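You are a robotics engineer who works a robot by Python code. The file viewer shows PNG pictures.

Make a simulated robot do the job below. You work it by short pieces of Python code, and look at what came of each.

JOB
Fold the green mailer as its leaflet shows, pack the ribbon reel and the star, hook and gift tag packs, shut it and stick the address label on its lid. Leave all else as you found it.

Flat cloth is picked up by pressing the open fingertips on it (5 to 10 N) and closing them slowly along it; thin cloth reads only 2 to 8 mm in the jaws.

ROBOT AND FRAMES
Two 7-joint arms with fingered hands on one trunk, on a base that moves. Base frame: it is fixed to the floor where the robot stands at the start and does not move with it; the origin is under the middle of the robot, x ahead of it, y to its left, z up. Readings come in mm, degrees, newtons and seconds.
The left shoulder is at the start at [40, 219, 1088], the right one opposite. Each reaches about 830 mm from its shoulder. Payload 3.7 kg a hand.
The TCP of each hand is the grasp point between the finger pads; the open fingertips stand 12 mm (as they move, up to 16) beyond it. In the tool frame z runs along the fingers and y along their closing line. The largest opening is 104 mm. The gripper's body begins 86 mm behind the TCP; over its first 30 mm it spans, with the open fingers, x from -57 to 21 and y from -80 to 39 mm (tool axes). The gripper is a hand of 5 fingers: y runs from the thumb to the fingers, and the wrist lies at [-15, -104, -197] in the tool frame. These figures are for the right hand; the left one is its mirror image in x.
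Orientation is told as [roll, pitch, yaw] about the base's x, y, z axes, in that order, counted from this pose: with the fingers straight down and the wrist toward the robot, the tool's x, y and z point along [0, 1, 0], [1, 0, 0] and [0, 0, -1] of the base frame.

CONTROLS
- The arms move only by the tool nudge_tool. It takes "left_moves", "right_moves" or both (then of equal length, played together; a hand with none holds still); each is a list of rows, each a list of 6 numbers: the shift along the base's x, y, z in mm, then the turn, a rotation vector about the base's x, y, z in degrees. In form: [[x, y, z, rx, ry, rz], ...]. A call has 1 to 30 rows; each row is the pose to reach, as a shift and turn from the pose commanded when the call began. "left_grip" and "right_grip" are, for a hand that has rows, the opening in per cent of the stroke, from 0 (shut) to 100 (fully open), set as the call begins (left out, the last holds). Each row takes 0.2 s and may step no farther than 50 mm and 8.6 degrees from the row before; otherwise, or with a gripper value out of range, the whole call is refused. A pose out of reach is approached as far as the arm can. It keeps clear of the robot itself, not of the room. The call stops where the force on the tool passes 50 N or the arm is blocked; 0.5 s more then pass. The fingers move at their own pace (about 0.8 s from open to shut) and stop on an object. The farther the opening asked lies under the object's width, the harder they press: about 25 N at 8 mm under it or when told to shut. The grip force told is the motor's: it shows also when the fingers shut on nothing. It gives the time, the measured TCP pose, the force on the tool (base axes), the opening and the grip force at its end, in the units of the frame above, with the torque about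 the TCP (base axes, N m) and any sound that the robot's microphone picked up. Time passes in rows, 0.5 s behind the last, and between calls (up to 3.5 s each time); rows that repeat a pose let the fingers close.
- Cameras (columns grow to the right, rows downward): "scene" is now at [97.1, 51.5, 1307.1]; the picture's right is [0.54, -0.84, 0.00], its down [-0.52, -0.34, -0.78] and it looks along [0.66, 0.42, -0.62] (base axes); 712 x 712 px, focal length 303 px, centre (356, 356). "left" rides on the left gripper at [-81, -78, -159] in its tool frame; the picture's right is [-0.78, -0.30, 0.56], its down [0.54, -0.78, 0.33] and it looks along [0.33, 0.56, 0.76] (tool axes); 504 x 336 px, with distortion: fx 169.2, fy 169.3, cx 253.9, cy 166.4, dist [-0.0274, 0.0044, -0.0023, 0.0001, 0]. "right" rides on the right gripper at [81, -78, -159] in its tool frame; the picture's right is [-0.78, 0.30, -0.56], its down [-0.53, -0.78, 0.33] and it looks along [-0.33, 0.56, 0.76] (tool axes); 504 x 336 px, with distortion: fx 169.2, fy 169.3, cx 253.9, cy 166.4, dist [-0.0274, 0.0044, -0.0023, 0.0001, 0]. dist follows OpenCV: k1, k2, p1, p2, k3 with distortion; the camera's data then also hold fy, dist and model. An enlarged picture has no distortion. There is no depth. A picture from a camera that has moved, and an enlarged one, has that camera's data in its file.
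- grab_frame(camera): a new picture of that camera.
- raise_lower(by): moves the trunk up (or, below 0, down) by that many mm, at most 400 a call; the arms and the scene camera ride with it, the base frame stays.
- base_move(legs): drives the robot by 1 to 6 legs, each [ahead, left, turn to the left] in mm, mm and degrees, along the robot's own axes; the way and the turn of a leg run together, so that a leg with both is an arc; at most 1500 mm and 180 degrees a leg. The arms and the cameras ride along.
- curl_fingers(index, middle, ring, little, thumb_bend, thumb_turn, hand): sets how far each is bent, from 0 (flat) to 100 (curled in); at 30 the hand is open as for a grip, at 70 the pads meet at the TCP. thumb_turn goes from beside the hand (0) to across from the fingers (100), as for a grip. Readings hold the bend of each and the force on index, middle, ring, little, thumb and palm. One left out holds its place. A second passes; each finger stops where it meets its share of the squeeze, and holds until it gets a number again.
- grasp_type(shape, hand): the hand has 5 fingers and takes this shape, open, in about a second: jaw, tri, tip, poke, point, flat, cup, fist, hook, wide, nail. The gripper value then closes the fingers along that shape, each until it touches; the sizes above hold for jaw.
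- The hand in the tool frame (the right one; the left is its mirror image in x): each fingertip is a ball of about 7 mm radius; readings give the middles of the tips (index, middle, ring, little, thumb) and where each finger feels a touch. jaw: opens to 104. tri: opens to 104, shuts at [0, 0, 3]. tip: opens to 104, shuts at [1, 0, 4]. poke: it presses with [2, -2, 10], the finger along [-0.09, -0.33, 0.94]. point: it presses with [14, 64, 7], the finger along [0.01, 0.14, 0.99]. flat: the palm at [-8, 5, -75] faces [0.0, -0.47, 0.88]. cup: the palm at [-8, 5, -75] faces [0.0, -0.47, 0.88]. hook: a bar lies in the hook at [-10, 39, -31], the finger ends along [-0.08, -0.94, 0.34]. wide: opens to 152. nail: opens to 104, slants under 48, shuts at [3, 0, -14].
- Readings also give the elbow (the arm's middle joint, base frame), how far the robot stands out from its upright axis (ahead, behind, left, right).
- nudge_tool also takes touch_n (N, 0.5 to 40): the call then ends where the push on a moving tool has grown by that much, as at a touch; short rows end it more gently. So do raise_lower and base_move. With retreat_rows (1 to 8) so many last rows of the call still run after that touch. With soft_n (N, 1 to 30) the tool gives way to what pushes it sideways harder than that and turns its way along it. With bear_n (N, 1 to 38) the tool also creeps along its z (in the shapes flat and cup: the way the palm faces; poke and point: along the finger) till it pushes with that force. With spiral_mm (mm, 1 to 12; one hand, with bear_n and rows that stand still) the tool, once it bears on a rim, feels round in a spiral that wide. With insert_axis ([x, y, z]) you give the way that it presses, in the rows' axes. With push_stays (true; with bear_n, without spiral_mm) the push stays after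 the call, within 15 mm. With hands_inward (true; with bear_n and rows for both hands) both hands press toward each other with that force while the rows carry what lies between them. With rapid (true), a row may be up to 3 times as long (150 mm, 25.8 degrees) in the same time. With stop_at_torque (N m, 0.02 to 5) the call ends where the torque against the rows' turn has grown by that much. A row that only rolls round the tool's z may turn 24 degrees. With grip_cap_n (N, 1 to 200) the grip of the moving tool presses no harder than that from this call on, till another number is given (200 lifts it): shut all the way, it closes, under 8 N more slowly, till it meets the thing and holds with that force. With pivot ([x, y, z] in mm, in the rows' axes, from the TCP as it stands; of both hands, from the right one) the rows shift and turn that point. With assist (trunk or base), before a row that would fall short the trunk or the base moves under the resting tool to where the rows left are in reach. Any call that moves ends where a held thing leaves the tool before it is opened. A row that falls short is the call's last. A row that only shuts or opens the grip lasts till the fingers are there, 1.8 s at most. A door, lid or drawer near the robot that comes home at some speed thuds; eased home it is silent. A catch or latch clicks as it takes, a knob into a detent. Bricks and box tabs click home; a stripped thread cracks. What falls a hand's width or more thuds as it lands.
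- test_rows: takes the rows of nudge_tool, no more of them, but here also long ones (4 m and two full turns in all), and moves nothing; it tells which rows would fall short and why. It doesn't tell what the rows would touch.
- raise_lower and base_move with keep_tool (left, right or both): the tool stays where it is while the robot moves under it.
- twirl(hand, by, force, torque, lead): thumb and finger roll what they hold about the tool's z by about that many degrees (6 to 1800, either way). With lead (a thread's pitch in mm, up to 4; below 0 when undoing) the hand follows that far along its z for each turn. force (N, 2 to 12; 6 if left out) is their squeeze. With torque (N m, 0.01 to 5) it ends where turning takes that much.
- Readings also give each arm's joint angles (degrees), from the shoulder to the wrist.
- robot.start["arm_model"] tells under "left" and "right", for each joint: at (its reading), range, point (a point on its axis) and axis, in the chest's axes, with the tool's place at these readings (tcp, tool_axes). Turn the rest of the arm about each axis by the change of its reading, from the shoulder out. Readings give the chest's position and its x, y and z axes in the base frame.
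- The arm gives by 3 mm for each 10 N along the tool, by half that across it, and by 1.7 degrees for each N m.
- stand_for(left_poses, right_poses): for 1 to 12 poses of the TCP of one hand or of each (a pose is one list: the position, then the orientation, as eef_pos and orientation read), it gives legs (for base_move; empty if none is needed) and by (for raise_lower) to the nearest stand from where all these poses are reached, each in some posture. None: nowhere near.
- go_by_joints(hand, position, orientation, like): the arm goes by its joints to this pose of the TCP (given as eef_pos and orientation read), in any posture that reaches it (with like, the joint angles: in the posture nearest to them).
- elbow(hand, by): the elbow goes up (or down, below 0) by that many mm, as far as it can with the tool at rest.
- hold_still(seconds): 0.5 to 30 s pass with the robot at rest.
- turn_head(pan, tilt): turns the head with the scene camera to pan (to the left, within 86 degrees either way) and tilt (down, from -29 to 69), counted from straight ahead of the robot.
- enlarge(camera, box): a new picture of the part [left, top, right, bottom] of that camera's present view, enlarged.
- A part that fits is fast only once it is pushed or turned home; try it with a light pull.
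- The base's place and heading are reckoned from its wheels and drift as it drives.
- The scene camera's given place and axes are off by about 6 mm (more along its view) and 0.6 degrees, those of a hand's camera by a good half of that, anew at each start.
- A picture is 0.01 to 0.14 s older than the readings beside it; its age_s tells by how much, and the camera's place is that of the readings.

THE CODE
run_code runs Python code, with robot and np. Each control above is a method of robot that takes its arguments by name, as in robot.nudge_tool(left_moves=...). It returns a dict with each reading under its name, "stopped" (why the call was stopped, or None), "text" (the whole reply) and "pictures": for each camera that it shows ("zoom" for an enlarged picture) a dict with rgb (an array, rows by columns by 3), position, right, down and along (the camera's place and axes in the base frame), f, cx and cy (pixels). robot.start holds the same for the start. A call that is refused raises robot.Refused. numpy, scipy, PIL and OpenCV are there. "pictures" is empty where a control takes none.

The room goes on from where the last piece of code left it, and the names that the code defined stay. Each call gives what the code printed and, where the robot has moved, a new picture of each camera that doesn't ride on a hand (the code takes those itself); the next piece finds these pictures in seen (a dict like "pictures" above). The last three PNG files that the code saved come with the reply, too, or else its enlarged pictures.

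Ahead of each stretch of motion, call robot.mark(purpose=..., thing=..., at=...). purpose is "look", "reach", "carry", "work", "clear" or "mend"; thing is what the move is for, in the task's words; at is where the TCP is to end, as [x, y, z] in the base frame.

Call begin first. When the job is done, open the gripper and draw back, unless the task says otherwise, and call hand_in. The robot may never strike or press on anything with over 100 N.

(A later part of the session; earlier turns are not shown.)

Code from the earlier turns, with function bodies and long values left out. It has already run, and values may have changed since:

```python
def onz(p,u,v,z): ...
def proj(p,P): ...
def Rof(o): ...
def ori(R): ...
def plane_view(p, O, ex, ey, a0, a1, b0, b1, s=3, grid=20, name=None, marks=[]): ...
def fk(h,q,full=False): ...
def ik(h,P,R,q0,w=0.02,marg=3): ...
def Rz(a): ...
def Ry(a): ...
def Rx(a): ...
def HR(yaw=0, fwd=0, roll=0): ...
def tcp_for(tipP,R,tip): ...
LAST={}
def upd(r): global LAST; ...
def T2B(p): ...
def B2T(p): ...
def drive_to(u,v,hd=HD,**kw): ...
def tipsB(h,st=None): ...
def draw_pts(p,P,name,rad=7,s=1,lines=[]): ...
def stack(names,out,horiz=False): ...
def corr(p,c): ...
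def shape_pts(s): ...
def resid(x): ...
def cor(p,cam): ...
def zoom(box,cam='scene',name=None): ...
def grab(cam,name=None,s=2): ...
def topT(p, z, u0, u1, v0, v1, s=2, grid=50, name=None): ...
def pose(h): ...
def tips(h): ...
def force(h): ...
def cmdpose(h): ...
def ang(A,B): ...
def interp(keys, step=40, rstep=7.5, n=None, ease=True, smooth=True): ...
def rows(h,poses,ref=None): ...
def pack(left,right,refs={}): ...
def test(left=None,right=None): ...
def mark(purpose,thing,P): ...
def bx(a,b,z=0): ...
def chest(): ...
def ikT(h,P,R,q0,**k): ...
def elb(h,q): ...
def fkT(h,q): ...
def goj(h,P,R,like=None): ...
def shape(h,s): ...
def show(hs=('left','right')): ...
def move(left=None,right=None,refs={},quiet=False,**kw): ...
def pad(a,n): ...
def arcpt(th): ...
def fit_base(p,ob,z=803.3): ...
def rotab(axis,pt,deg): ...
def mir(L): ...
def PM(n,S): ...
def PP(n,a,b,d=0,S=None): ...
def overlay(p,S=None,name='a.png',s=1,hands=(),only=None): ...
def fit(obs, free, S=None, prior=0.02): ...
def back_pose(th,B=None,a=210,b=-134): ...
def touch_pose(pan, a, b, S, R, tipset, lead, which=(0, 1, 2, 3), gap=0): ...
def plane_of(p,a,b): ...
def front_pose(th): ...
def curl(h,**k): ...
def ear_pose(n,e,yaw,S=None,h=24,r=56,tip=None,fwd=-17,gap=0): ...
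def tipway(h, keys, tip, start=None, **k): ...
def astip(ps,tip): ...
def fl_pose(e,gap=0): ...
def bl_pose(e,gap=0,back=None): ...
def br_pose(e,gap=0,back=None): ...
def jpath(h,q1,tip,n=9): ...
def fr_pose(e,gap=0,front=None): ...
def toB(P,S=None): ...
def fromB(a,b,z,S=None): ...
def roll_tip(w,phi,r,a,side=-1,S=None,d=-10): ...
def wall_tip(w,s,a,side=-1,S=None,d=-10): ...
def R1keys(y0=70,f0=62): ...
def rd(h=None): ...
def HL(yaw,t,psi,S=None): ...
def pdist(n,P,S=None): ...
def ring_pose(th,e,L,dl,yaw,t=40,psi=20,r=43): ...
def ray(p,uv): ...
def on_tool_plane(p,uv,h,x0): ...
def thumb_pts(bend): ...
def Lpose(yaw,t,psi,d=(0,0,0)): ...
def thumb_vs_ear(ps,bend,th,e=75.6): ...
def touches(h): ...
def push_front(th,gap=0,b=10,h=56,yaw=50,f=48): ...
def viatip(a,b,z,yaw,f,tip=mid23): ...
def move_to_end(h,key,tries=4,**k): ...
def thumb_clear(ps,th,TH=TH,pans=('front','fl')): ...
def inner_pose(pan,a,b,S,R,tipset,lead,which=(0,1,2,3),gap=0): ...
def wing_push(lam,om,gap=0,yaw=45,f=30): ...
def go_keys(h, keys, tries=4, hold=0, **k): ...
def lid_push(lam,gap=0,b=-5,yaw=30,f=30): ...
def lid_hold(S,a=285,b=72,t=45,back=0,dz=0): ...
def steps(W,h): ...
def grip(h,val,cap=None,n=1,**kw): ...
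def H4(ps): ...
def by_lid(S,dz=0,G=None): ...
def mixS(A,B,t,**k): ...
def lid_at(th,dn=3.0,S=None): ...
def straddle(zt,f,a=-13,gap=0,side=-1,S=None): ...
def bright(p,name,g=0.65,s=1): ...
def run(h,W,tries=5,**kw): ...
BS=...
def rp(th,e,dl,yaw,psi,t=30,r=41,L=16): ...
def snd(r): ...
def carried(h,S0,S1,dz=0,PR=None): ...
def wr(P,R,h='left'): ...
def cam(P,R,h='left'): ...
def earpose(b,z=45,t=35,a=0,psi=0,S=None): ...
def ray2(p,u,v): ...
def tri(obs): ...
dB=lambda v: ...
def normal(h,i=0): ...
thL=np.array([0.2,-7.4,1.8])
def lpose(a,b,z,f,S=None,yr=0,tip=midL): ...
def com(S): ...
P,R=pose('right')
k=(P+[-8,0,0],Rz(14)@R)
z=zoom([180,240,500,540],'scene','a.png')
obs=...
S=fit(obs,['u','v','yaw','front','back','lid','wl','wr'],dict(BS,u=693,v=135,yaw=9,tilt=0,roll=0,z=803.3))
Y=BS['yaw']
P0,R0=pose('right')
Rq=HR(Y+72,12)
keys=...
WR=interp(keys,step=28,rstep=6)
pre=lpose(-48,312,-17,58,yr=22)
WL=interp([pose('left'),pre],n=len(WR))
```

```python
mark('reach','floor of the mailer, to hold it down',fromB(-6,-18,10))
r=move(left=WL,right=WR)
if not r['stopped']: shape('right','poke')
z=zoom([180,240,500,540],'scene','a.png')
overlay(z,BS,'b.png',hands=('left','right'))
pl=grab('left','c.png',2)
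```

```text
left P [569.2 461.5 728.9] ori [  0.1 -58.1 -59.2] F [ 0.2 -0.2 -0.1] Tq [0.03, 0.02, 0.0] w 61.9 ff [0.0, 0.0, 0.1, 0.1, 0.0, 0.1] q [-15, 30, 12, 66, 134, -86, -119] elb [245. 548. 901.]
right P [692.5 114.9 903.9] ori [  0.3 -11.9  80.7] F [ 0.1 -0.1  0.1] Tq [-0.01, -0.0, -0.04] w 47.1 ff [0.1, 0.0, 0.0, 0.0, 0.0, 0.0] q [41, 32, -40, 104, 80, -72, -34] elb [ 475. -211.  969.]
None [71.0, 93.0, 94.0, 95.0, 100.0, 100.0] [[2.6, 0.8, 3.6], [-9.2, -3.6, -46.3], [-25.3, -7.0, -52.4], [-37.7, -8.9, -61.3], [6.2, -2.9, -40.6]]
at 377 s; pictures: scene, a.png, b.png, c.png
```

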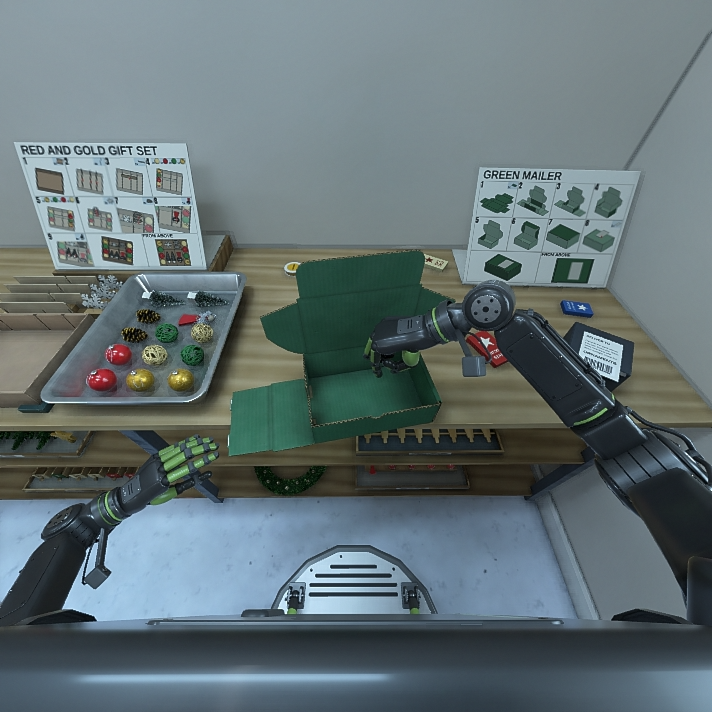

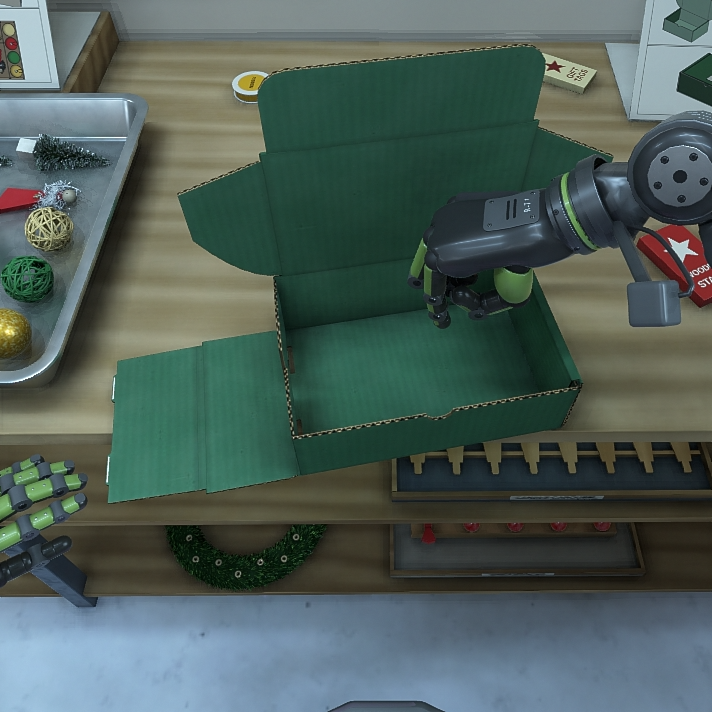

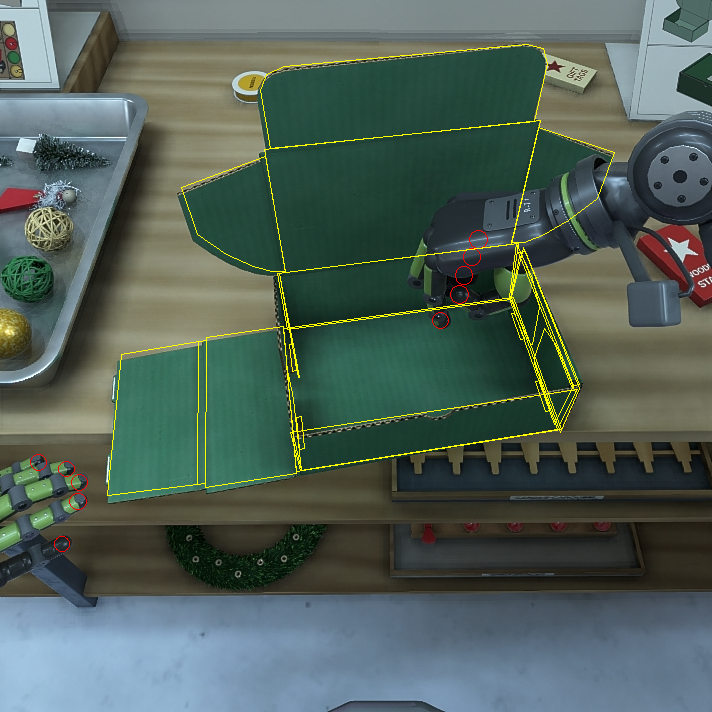

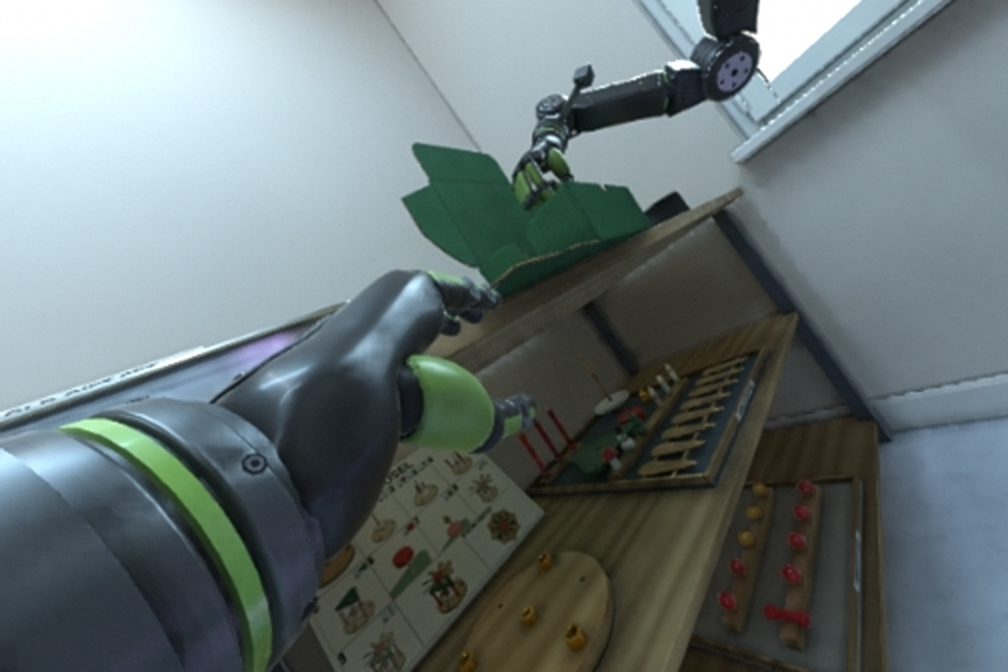

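```python
obs=[(z,'front',-154,117.5,(292,437)),(z,'front',-154,-117.5,(577,387)),(z,'back',154,117.5,(276,277)),(z,'base',-77.5,120.5,(299,475)),
(z,'lid',305,109.5,(260,153)),(z,'lid',305,-109.5,(538,121)),(z,'wl',275,177.5,(179,195)),(z,'il',72,279.5,(117,361)),(z,'il',-72,279.5,(108,502)),(z,'ol',-79,198,(207,492)),(z,'ol',79,198,(203,342))]
S=fit(obs,['u','v','yaw','front','back','lid','wl'],dict(BS));BS.update(S);Y=BS['yaw']
zl=zoom([190,60,340,160],'left','a.png');bright(zl,'a.png')
overlay(zl,BS,'b.png',only=('bl','fl','back','front','lid','wl'))
zr=grab('right','c.png',2)
```

```text
{'u': 695.2, 'v': 134.8, 'yaw': 10.3, 'front': 87.4, 'back': 83.1, 'lid': 8.9, 'wl': 1.9} res [ 0.4 -0.5  0.7  0.2 -1.3  0.2 -1.2 -0.3  0.9  0.4 -0.8 -0.2 -0.6  0.   1.5 -0.8  0.1  0.7 -0.1  0.8  0.5 -0.6]
at 377 s; pictures: a.png, b.png, c.png
```

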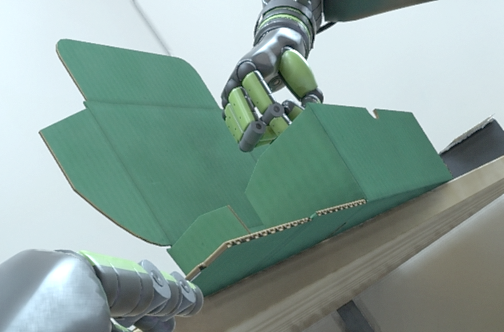

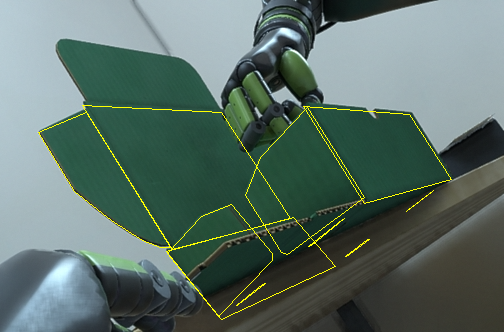

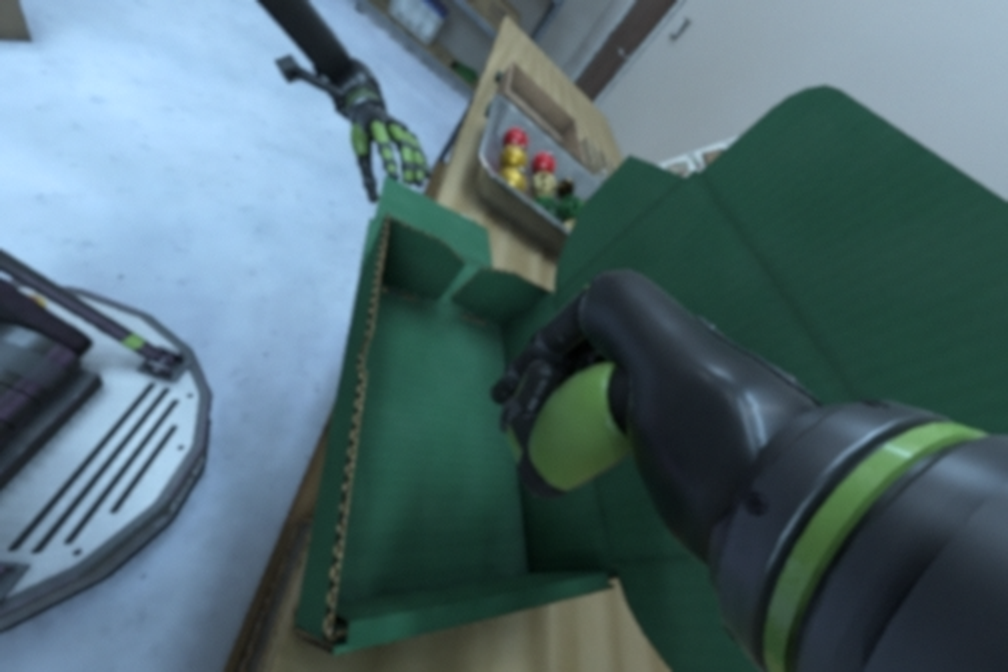

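```python
midL=np.array([10.5,71.1,2.4])
PR,RR=pose('right');tr=np.array(LAST['right_fingertips'][0])
Pf=tcp_for(fromB(-2,-16,8),RR,tr)
under=lpose(-47,263,-30,64,yr=22,tip=midL);via=lpose(-47,296,-29,62,yr=22,tip=midL)
WR=interp([(PR,RR),(Pf,RR)],step=20);WL=interp([pose('left'),via,under],n=len(WR))
for w in (WL[len(WL)//2],WL[-1]): print([np.round(w[0]+w[1]@np.array(t)).tolist() for t in LAST['left_fingertips']])
print(ikT('left',*under,LAST['left_joint angles']))
mark('reach','floor of the mailer, to hold it down',Pf)
r=move(left=WL,right=WR)
r=upd(robot.nudge_tool(right_moves=[[0]*6]*4,bear_n=20,insert_axis=[0,0,-1],push_stays=True,grip_cap_n=200));snd(r);show();touches('right');touches('left')
z=zoom([180,240,500,540],'scene','a.png')
overlay(z,BS,'b.png',hands=('left','right'))
zl=zoom([190,80,340,180],'left','c.png');bright(zl,'c.png')
```

```text
[[580.0, 399.0, 773.0], [597.0, 403.0, 773.0], [609.0, 417.0, 774.0], [614.0, 443.0, 775.0], [569.0, 427.0, 702.0]]
[[585.0, 381.0, 773.0], [602.0, 385.0, 773.0], [614.0, 400.0, 774.0], [618.0, 425.0, 774.0], [575.0, 409.0, 702.0]]
(array([ -11.8,   22.1,   10.4,   61.6,  133.2,  -87.9, -124.5]), np.float64(0.003384452075442092))
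left P [573.7 407.3 711.4] ori [  0.3 -63.8 -58. ] F [ 0.1  0.1 -0.4] Tq [-0.01, 0.01, 0.01] w 61.9 ff [0.0, 0.1, 0.1, 0.0, 0.1, 0.0] q [-13, 23, 9, 63, 135, -86, -125] elb [250. 512. 877.]
right P [696.4 117.7 813.8] ori [  0.1 -12.2  80.8] F [ 0.2 -0.6  3.7] Tq [0.01, 0.0, -0.01] w 0.0 ff [3.8, 0.0, 0.0, 0.0, 0.1, 0.0] q [34, 29, -42, 95, 78, -65, -46] elb [ 456. -200.  939.]
[]
left P [573.5 405.7 712.3] ori [  0.4 -63.9 -58. ] F [-0.   0.1 -0.4] Tq [-0.03, -0.03, 0.01] w 61.9 ff [0.1, 0.1, 0.0, 0.0, 0.0, 0.1] q [-13, 23, 9, 63, 135, -86, -125] elb [251. 511. 879.]
right P [697.1 117.9 811.8] ori [ -0.1 -12.8  80.7] F [-2.1 -1.7 20.3] Tq [0.11, 0.12, -0.02] w 0.0 ff [19.8, 0.0, 0.0, 0.0, 0.0, 0.0] q [34, 29, -42, 94, 78, -64, -47] elb [ 454. -202.  940.]
['right_touch: [[5.1, 2.2, 10.2], -, -, -, -]'] [19.8, 0.0, 0.0, 0.0, 0.0, 0.0] [71.0, 93.0, 95.0, 96.0, 100.0, 100.0] [6.2, -2.9, -40.6]
[] [0.1, 0.1, 0.0, 0.0, 0.0, 0.1] [23.0, 23.0, 23.0, 24.0, 72.0, 100.0] [-0.1, -8.4, 2.8]
at 380 s; pictures: scene, a.png, b.png, c.png
```

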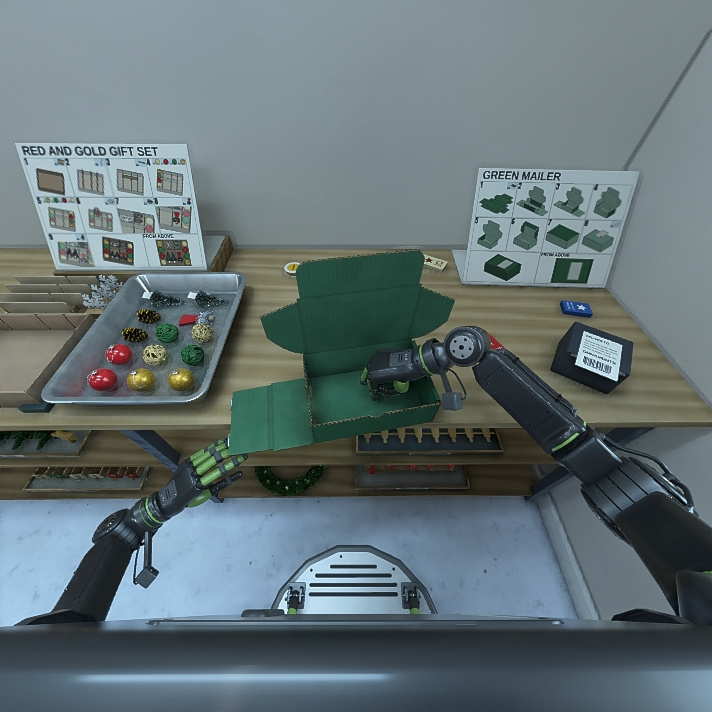

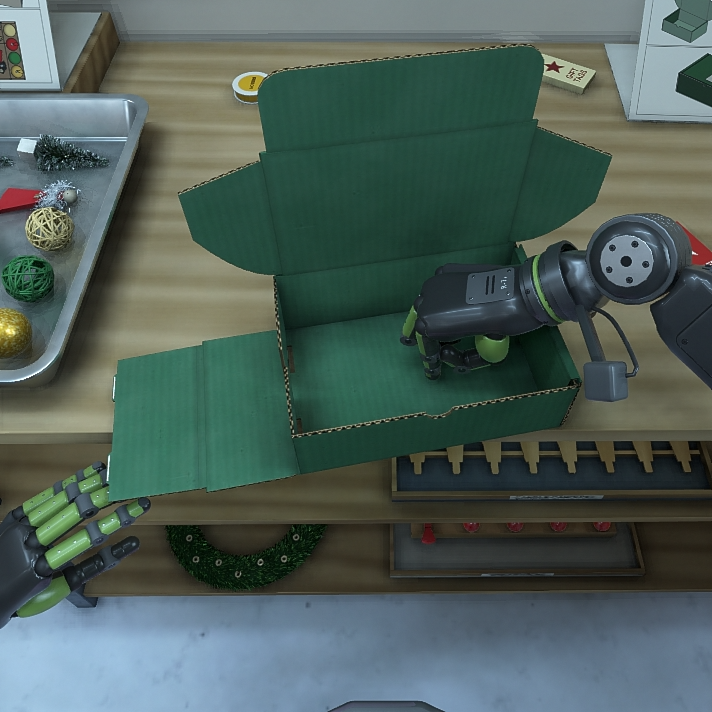

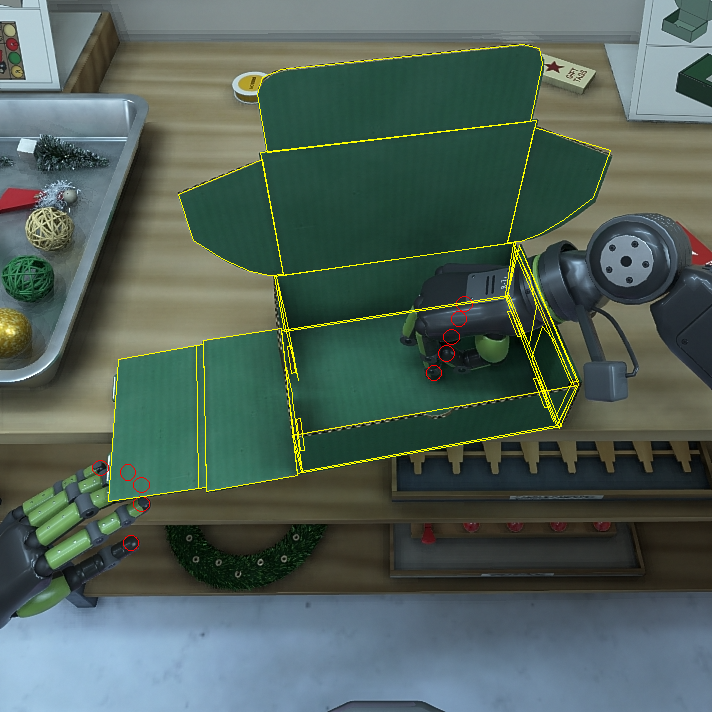

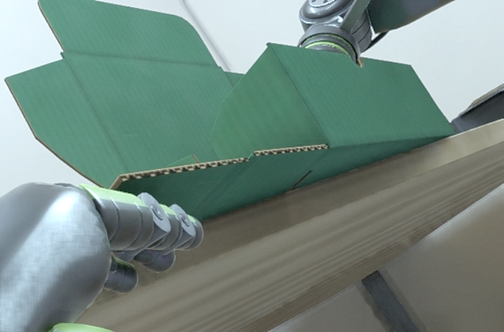

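```python
def arc(th,rho=139):
    t=np.radians(th);return 120.5+rho*np.cos(t)+9*np.sin(t),-1.5+rho*np.sin(t)-9*np.cos(t)
keys=[lpose(-47,*arc(0),64,yr=22,tip=midL),lpose(-45,*arc(22),63,yr=21,tip=midL),lpose(-36,*arc(45),61,yr=18,tip=midL),lpose(-18,*arc(70,137),58,yr=14,tip=midL),lpose(-4,*arc(95,134),54,yr=9,tip=midL)]
tp=toB(roll_tip(90,50,52,0,side=1));print(tp)
keys.append(lpose(2,tp[1],tp[2],47,yr=5,tip=midL))
W=interp([pose('left')]+keys,step=20,rstep=5)
q=np.array(LAST['left_joint angles'])
for w in W[::2]+[W[-1]]:
    q,e=ikT('left',*w,q);print(np.round(toB(w[0]+w[1]@midL)),'th',np.round(w[0]+w[1]@thL),np.round(toB(w[0]+w[1]@thL)),'wr',wr(*w),np.round(q))
print(len(W));t=test(left=W)
```

```text
[  0.   83.2 122.3]
[-49. 261. -25.] th [573. 407. 708.] [-71. 290. -96.] wr [468. 602. 708.] [ -12.   22.   10.   64.  134.  -87. -124.]
[-47. 259.  -2.] th [576. 405. 731.] [-69. 287. -73.] wr [471. 600. 732.] [ -15.   22.   12.   71.  133.  -84. -119.]
[-45. 254.  35.] th [577. 402. 768.] [-68. 284. -35.] wr [475. 598. 772.] [ -18.   23.   14.   82.  132.  -80. -112.]
[-41. 241.  69.] th [584. 392. 803.] [-64. 273.   0.] wr [487. 591. 812.] [ -20.   24.   15.   91.  130.  -76. -105.]
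[-33. 218.  98.] th [596. 373. 833.] [-55. 252.  30.] wr [507. 576. 847.] [-18.  25.  14.  97. 128. -72. -98.]
[-22. 187. 120.] th [613. 348. 856.] [-42. 224.  53.] wr [533. 553. 877.] [-14.  26.  11. 102. 123. -68. -91.]
[-11. 150. 130.] th [631. 318. 868.] [-30. 191.  65.] wr [562. 526. 899.] [ -9.  27.   5. 104. 118. -66. -85.]
[ -3. 111. 132.] th [648. 286. 873.] [-20. 157.  69.] wr [593. 496. 917.] [ -2.  27.  -1. 103. 112. -64. -79.]
[  2.  86. 124.] th [657. 268. 869.] [-14. 138.  66.] wr [614. 477. 932.] [  3.  28.  -6. 103. 107. -64. -74.]
[  2.  83. 122.] th [658. 266. 869.] [-13. 136.  65.] wr [617. 474. 934.] [  4.  28.  -7. 103. 106. -64. -74.]
18
TEST: every row is in reach
left fingertips at the last pose, as now bent (base frame): [[412.0, 565.0, 925.0], [427.0, 577.0, 924.0], [434.0, 593.0, 926.0], [431.0, 619.0, 932.0], [379.0, 602.0, 865.0]]
at 380 s; pictures: scene
```

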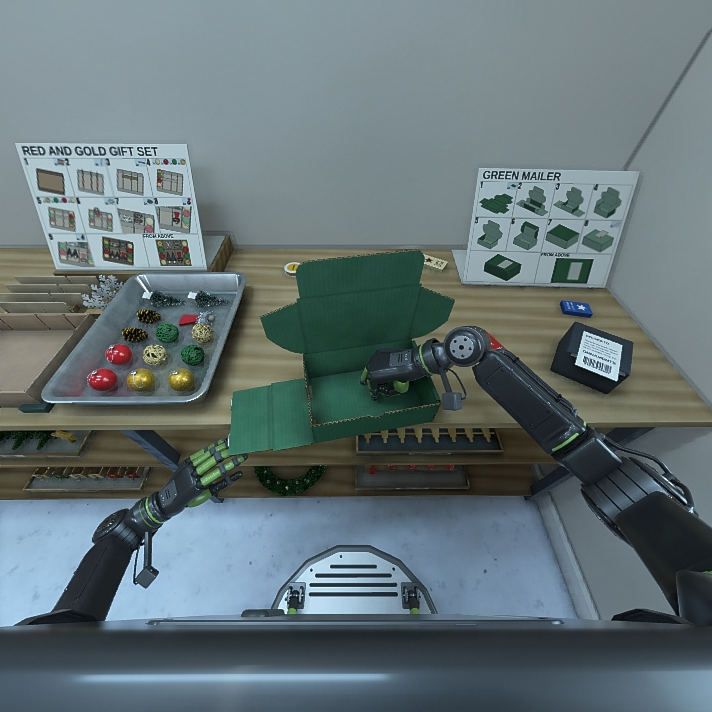

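```python
mark('work','left side flap of the mailer: fold up and over',W[-1][0])
r=run('left',W);touches('left');show(['right'])
print([np.round(toB(B2T(t))).tolist() for t in tipsB('left')])
z=zoom([230,240,500,480],'scene','a.png')
overlay(z,dict(BS,ol=90,sl=25,il=25),'b.png',hands=('left','right'))
zr=zoom([140,50,320,200],'right','c.png');bright(zr,'c.png')
```

```text
left P [657.4 265.3 875.8] ori [  0.1 -47.4 -74.7] F [0.5 1.5 1. ] Tq [-0.15, 0.02, 0.03] w 60.8 ff [0.1, 2.0, 0.0, 0.1, 0.0, 0.1] q [5, 36, -14, 103, 114, -56, -77] elb [336. 566. 911.]
['left_touch: [-, [7.1, 73.9, 8.2], -, -, -]'] [0.1, 2.0, 0.0, 0.1, 0.0, 0.1] [23.0, 24.0, 23.0, 24.0, 72.0, 100.0] [-0.1, -8.4, 2.8]
right P [696.4 117.4 813. ] ori [ -0.  -12.8  80.7] F [-3.2 -4.  20.8] Tq [0.09, 0.14, 0.06] w 0.0 ff [21.3, 0.0, 0.0, 0.0, 0.0, 0.0] q [34, 29, -42, 94, 78, -64, -47] elb [ 453. -202.  939.]
[[-17.0, 90.0, 123.0], [2.0, 87.0, 123.0], [18.0, 93.0, 126.0], [34.0, 113.0, 132.0], [-14.0, 139.0, 64.0]]
at 384 s; pictures: scene, a.png, b.png, c.png
```

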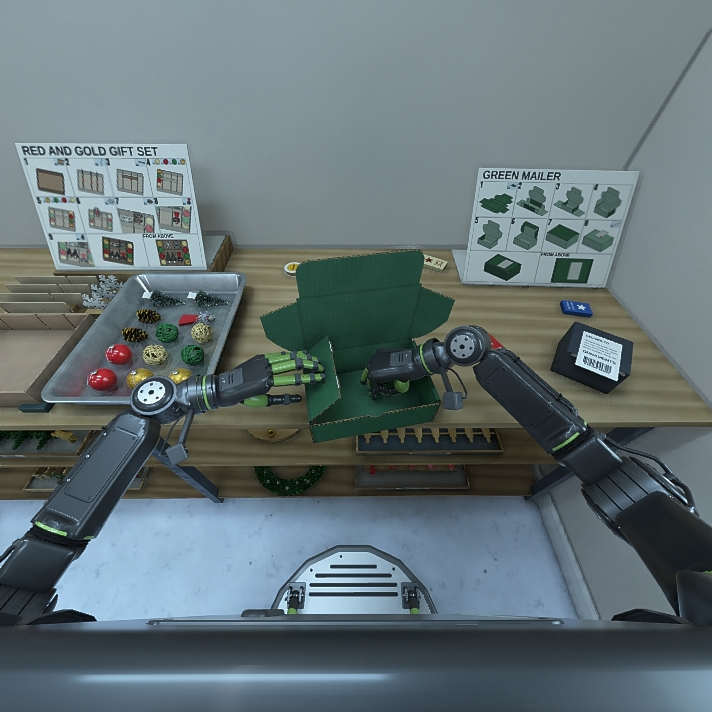

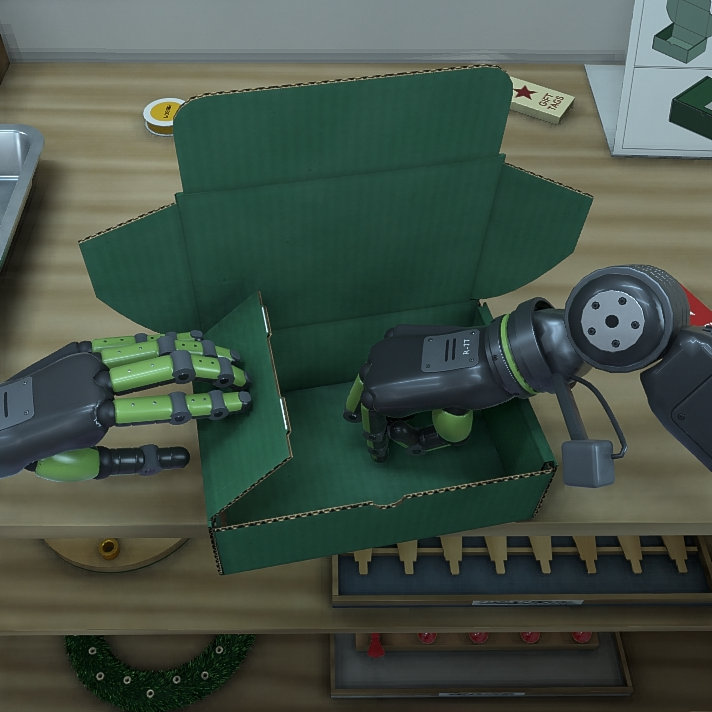

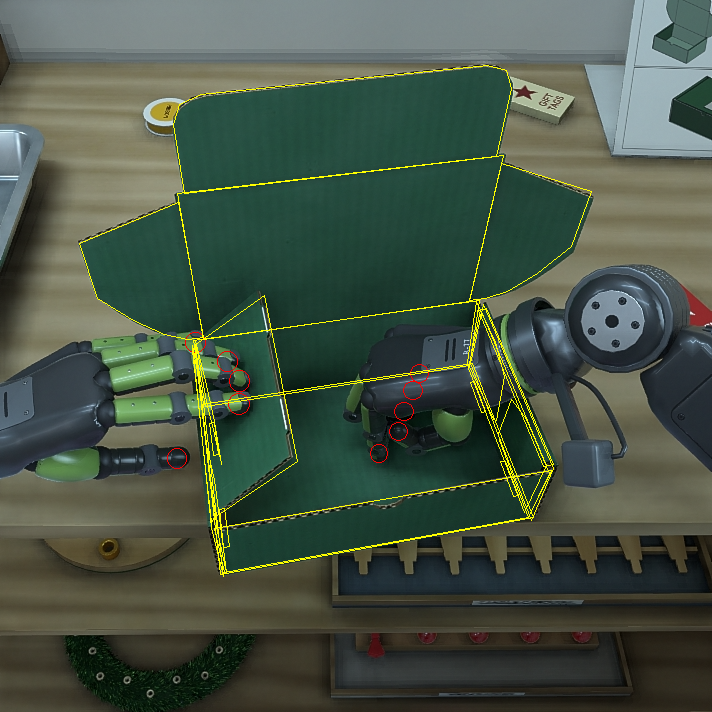

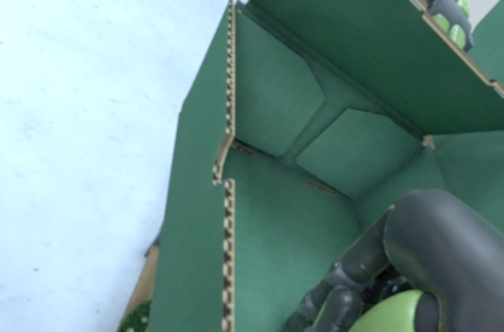

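```python
BS.update(ol=90,sl=23,il=24)
obs=[(zr,'fl',-149,165,(303,57)),(zr,'fl',-136,191,(326,97)),(zr,'fl',-85,191,(287,153)),(zr,'bl',136,191,(346,108)),(zr,'bl',149,165,(385,114)),(zr,'bl',85,191,(296,158)),(zr,'back',154,117.5,(428,143)),(zr,'front',-154,117.5,(234,3))]
S=fit(obs,['fl','bl','front','back','u','v'],BS)
overlay(zr,S,'a.png',only=('fl','bl','back','front','ol','sl','il'))
for n,s in (('fl',-1),('bl',1)): print(n,[np.round(toB(PP(n,s*a,b,0,S),S),1) for a,b in ((152,117.5),(149,165),(136,191))])
z2=zoom([195,70,300,140],'right','b.png');bright(z2,'b.png')
```

```text
{'fl': 89.2, 'bl': 88.3, 'front': 86.3, 'back': 86.3, 'u': 696.2, 'v': 135.1} res [ 1.6  0.6  1.1 -0.6 -1.5 -0.1 -0.9 -0.1  0.2  1.7 -0.4 -0.7  0.6  0.9  0.4 -2.2]
fl [array([-82.3, 116. ,  72.8]), array([-34.8, 116.7,  72.9]), array([ -8. , 117. ,  61.7])]
bl [array([ 82.3, 116. ,  72.8]), array([ 34.7, 117.4,  73. ]), array([  8. , 118.2,  61.7])]
at 384 s; pictures: a.png, b.png
```

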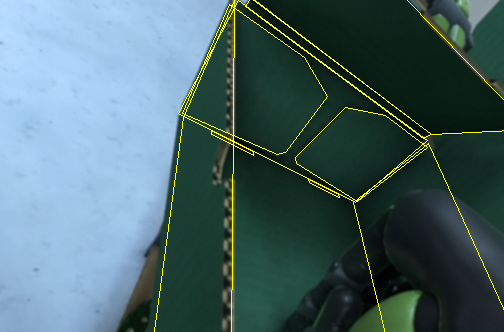

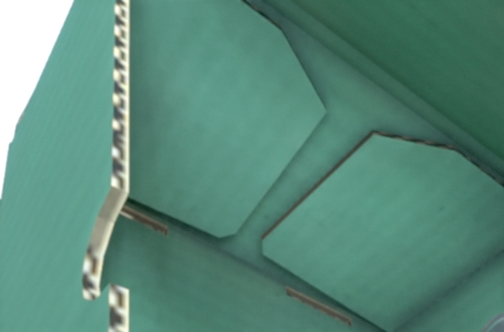

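```python
L=[[T2B(PP('il',a,282.5,0,dict(BS,sl=ph/2,il=ph/2))) for a in (-72,72)] for ph in (70,90,110,130)]
draw_pts(z,[],'a.png',s=1,lines=L)
PR,RR=pose('right')
for p in [(-10,41,-35),(-27,38,-40),(-45,32,-48),(-10,42,-68),(-45,35,-72),(-58,25,-75)]: print(p,np.round(toB(PR+RR@p)))
```

```text
(-10, 41, -35) [18. 10. 53.]
(-27, 38, -40) [33.  0. 57.]
(-45, 32, -48) [ 47. -13.  64.]
(-10, 42, -68) [16.  4. 85.]
(-45, 35, -72) [ 47. -15.  88.]
(-58, 25, -75) [ 55. -29.  88.]
at 384 s; pictures: a.png
```

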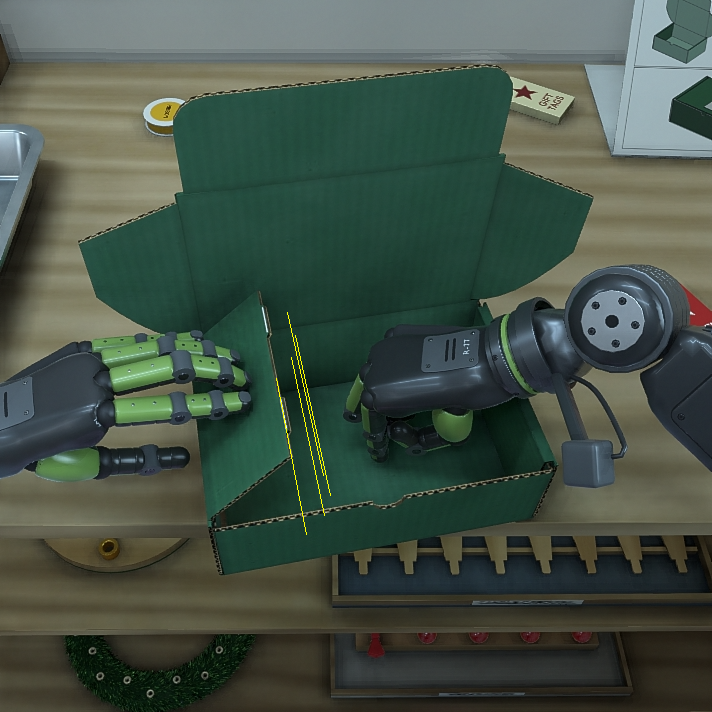

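```python
thL=np.array([-0.1,-8.4,2.8])
def stradL(zt,f,a=-8,gap=0,S=None):
    S=S or BS;R=HR(-90+S['yaw'],f);return tcp_for(fromB(a,130.5+gap,zt,S),R,thL),R
tp=toB(roll_tip(90,75,52,0,side=1))
keys=[lpose(2,tp[1],tp[2],36,yr=2,tip=midL),stradL(50,25,gap=0.5),stradL(38,16,gap=-0.5)]
for k in keys: print(np.round(toB(k[0]+k[1]@midL)),np.round(toB(k[0]+k[1]@thL)))
W=interp([cmdpose('left')]+keys,step=12,rstep=4.5)
mark('work','left side wall of the mailer: roll the inner panel in',W[-1][0])
r=run('left',W);touches('left');show(['right'])
print([np.round(toB(B2T(t))).tolist() for t in tipsB('left')])
z=zoom([230,240,500,480],'scene','a.png')
overlay(z,dict(BS,ol=90,sl=58,il=58),'b.png',hands=('left','right'))
zr=zoom([140,50,320,200],'right','c.png');bright(zr,'c.png')
```

```text
[  2.  68. 103.] [-11. 132.  56.]
[ 3. 59. 84.] [ -8. 131.  50.]
[ 3. 54. 60.] [ -8. 130.  38.]
left P [665.2 253.9 844.3] ori [ -0.3 -15.8 -79.5] F [0.3 2.7 2.8] Tq [-0.15, -0.04, 0.07] w 64.5 ff [0.2, 1.6, 0.4, 0.0, 3.0, 0.0] q [27, 40, -35, 106, 84, -64, -45] elb [421. 579. 951.]
['left_touch: [-, [14.3, 69.8, 5.0], [28.0, 65.5, 2.5], -, [0.4, -1.7, 3.7]]'] [0.2, 1.6, 0.4, 0.0, 3.0, 0.0] [20.0, 22.0, 23.0, 24.0, 68.0, 100.0] [0.2, -7.7, 2.0]
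right P [697.  117.  813.7] ori [  0.2 -12.9  80.9] F [-4.3 -4.9 20.6] Tq [0.07, 0.13, 0.02] w 0.0 ff [20.9, 0.0, 0.0, 0.1, 0.0, 0.0] q [34, 29, -42, 94, 78, -64, -47] elb [ 453. -202.  939.]
[[-15.0, 55.0, 63.0], [6.0, 52.0, 62.0], [20.0, 56.0, 62.0], [38.0, 70.0, 77.0], [-8.0, 129.0, 37.0]]
at 386 s; pictures: scene, a.png, b.png, c.png
```

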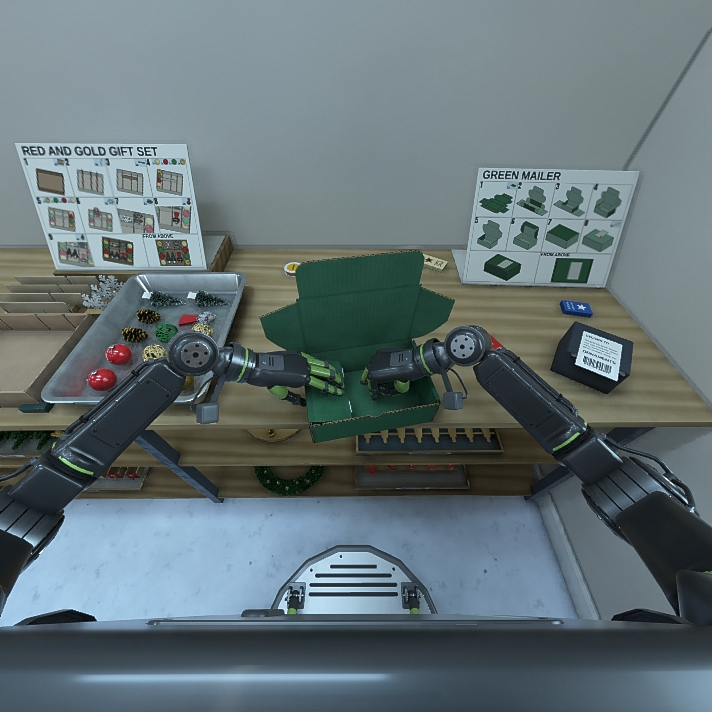

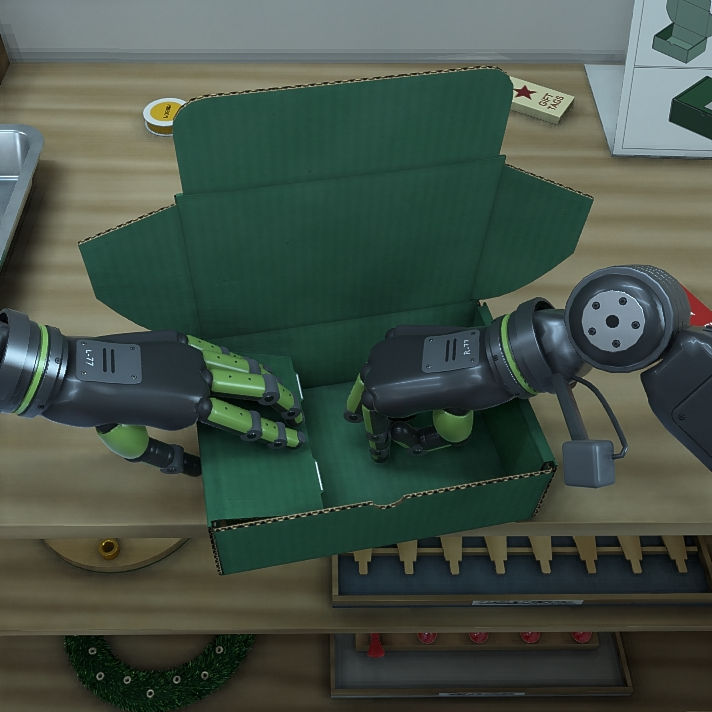

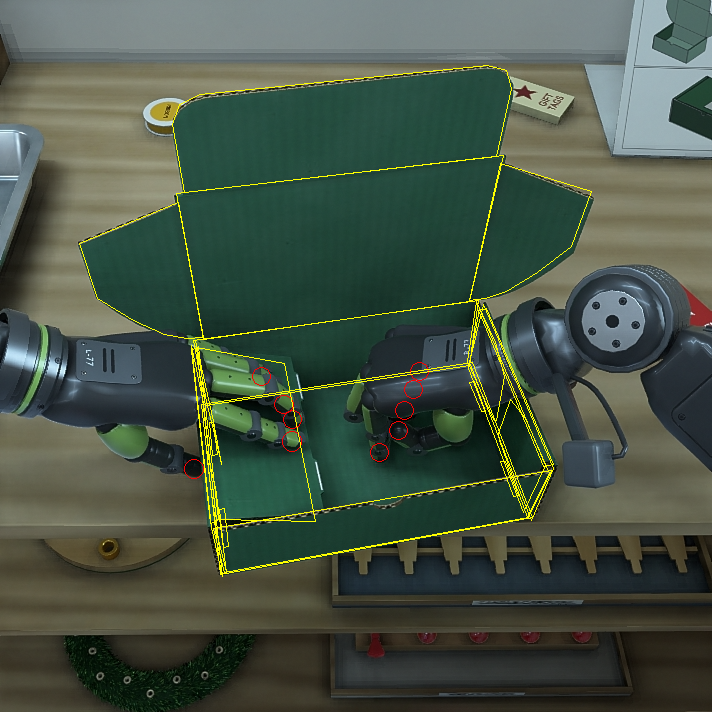

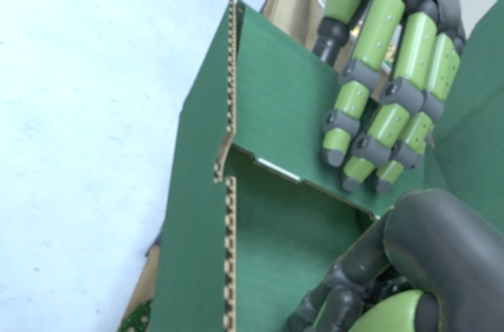

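```python
r=curl('left',index=50,middle=50,ring=50,little=45,thumb_bend=70,thumb_turn=100);snd(r)
print([np.round(toB(B2T(t))).tolist() for t in tipsB('left')])
k=stradL(14,8,gap=0,a=-5)
W=interp([cmdpose('left'),k],step=7,rstep=3)
r=run('left',W,grip_cap_n=9);touches('left')
print([np.round(toB(B2T(t))).tolist() for t in tipsB('left')])
zr=zoom([140,50,320,200],'right','c.png');bright(zr,'c.png')
```

```text
None [35.0, 31.0, 46.0, 45.0, 69.0, 100.0] [[-8.6, 49.8, 5.7], [10.9, 56.6, 6.3], [27.9, 37.4, 2.5], [43.1, 42.3, -12.5], [-0.2, -9.3, 2.9]] [0.1, 0.0, 3.2, 0.0, 2.6, 0.0]
[]
[[-15.0, 73.0, 47.0], [5.0, 66.0, 48.0], [22.0, 85.0, 47.0], [37.0, 85.0, 62.0], [-6.0, 130.0, 34.0]]
left P [670.1 255.4 823.8] ori [  0.3  -8.3 -79.4] F [-1.2  2.   2.3] Tq [-0.05, -0.06, -0.03] w 42.7 ff [0.1, 0.1, 2.1, 0.1, 2.1, 0.0] q [30, 38, -40, 105, 76, -66, -40] elb [434. 570. 953.]
['left_touch: [-, -, [27.0, 30.1, 3.6], -, [1.0, -0.7, 2.6]]'] [0.1, 0.1, 2.1, 0.1, 2.1, 0.0] [35.0, 31.0, 48.0, 45.0, 72.0, 100.0] [1.0, -7.2, 3.1]
[[-11.0, 73.0, 22.0], [8.0, 66.0, 22.0], [25.0, 88.0, 24.0], [40.0, 83.0, 39.0], [-2.0, 130.0, 16.0]]
at 390 s; pictures: scene, c.png
```

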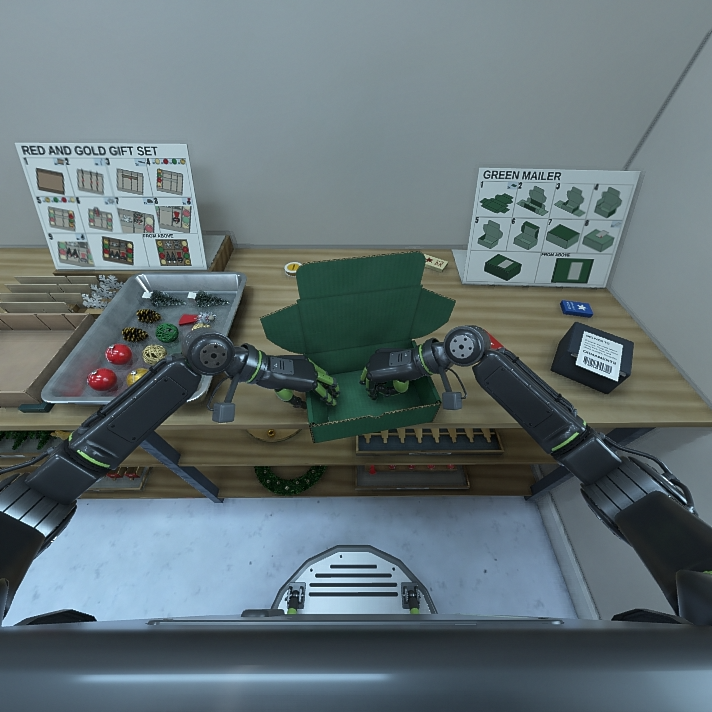

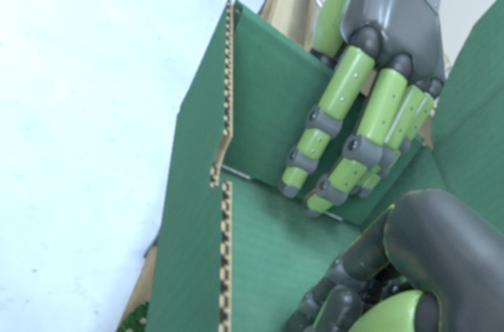

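```python
r=curl('left',index=74,middle=72,ring=69,little=54,thumb_bend=72,thumb_turn=100);snd(r)
print([np.round(toB(B2T(t))).tolist() for t in tipsB('left')]);touches('left');show()
zr=zoom([200,90,290,165],'right','c.png');bright(zr,'c.png')
z2=zoom([295,375,355,445],'scene','a.png');bright(z2,'a.png')
```

```text
None [46.0, 47.0, 52.0, 46.0, 69.0, 100.0] [[-8.4, 31.4, 8.2], [12.8, 35.8, 7.2], [29.2, 30.0, 3.2], [43.9, 39.5, -10.5], [-0.1, -8.3, 3.3]] [5.0, 0.0, 1.7, 0.0, 4.2, 0.1]
[]
[[-12.0, 89.0, 18.0], [9.0, 84.0, 19.0], [25.0, 91.0, 22.0], [40.0, 84.0, 37.0], [-4.0, 129.0, 17.0]]
['left_touch: [[-7.6, 26.4, 8.0], -, [28.9, 25.0, 4.1], -, [0.2, -2.2, 3.3]]'] [5.0, 0.0, 1.7, 0.0, 4.2, 0.1] [46.0, 47.0, 52.0, 46.0, 69.0, 100.0] [-0.1, -8.3, 3.3]
left P [669.3 252.9 824.4] ori [  0.3  -8.4 -79.4] F [-0.3 -2.3  2.4] Tq [-0.01, -0.03, -0.01] w 25.3 ff [5.0, 0.0, 1.7, 0.0, 4.2, 0.1] q [30, 38, -40, 105, 76, -66, -40] elb [436. 566. 953.]
right P [699.  121.6 812.1] ori [ -0.  -13.1  80.7] F [-1.   3.6 18.8] Tq [0.06, 0.12, -0.01] w 0.0 ff [19.1, 0.1, 0.0, 0.0, 0.0, 0.1] q [34, 29, -42, 94, 78, -64, -47] elb [ 456. -198.  938.]
at 391 s; pictures: scene, c.png, a.png
```

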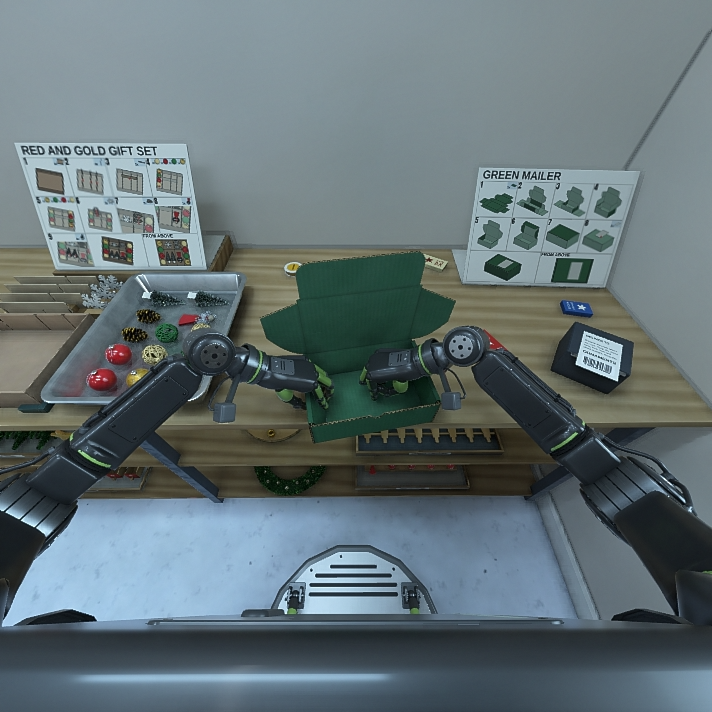

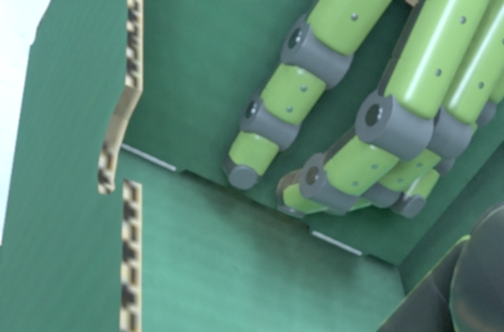

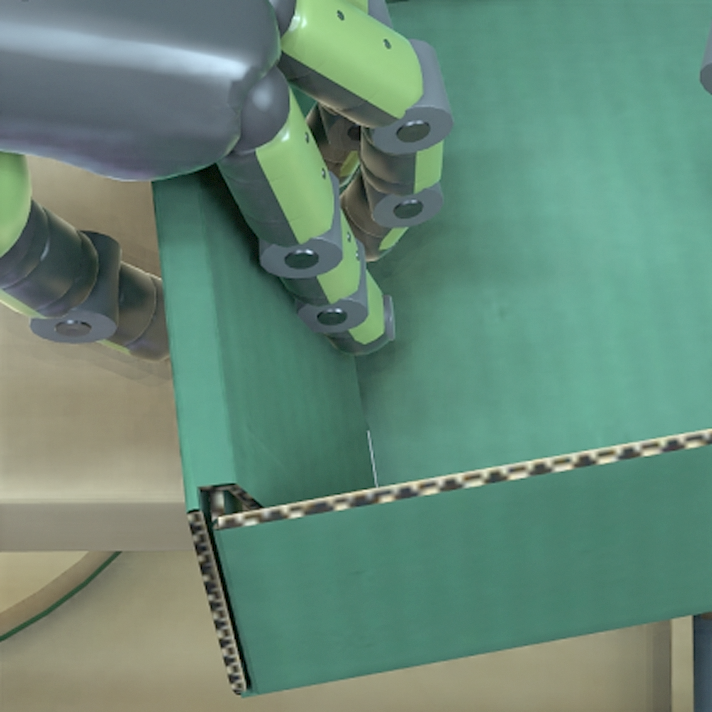

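```python
r=upd(robot.nudge_tool(left_moves=[[0,0,0,0,0,0]],grip_cap_n=24));snd(r);touches('left')
r=curl('left',index=74,middle=72,ring=69,little=54,thumb_bend=72,thumb_turn=100);snd(r)
print([np.round(toB(B2T(t))).tolist() for t in tipsB('left')]);touches('left');show()
zr=zoom([200,90,290,165],'right','c.png');bright(zr,'c.png')
z2=zoom([295,375,355,445],'scene','a.png');bright(z2,'a.png')
```

```text
[]
['left_touch: [[-8.1, 25.2, 8.4], [12.6, 25.3, 6.8], [28.8, 24.2, 2.4], -, [-0.2, -1.7, 3.3]]'] [4.7, 7.4, 2.0, 0.0, 12.8, 0.0] [47.0, 52.0, 52.0, 43.0, 72.0, 100.0] [-1.1, -7.2, 2.7]
None [43.0, 52.0, 54.0, 44.0, 70.0, 100.0] [[-6.2, 36.1, 8.0], [11.7, 27.2, 7.5], [27.6, 27.4, 2.9], [45.3, 41.5, -12.0], [0.4, -8.3, 2.6]] [0.0, 7.3, 6.4, 0.0, 10.8, 0.1]
[]
[[-9.0, 84.0, 18.0], [9.0, 93.0, 18.0], [25.0, 94.0, 22.0], [42.0, 82.0, 39.0], [-2.0, 129.0, 17.0]]
['left_touch: [-, [10.0, 24.4, 7.9], [28.6, 23.1, 2.4], -, [0.1, -3.2, 3.6]]'] [0.0, 7.3, 6.4, 0.0, 10.8, 0.1] [43.0, 52.0, 54.0, 44.0, 70.0, 100.0] [0.4, -8.3, 2.6]
left P [670.7 253.5 824.3] ori [  0.3  -8.5 -79.7] F [ 1.1 -1.5  3.6] Tq [-0.1, -0.11, -0.18] w 30.7 ff [0.0, 7.3, 6.4, 0.0, 10.8, 0.1] q [30, 38, -40, 105, 76, -66, -40] elb [439. 569. 952.]
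right P [697.4 118.7 812. ] ori [ -0.  -13.1  80.7] F [-2.8 -0.8 19.8] Tq [0.08, 0.09, 0.03] w 0.0 ff [20.5, 0.0, 0.0, 0.1, 0.0, 0.1] q [34, 29, -42, 94, 78, -64, -47] elb [ 453. -197.  937.]
at 393 s; pictures: scene, c.png, a.png
```

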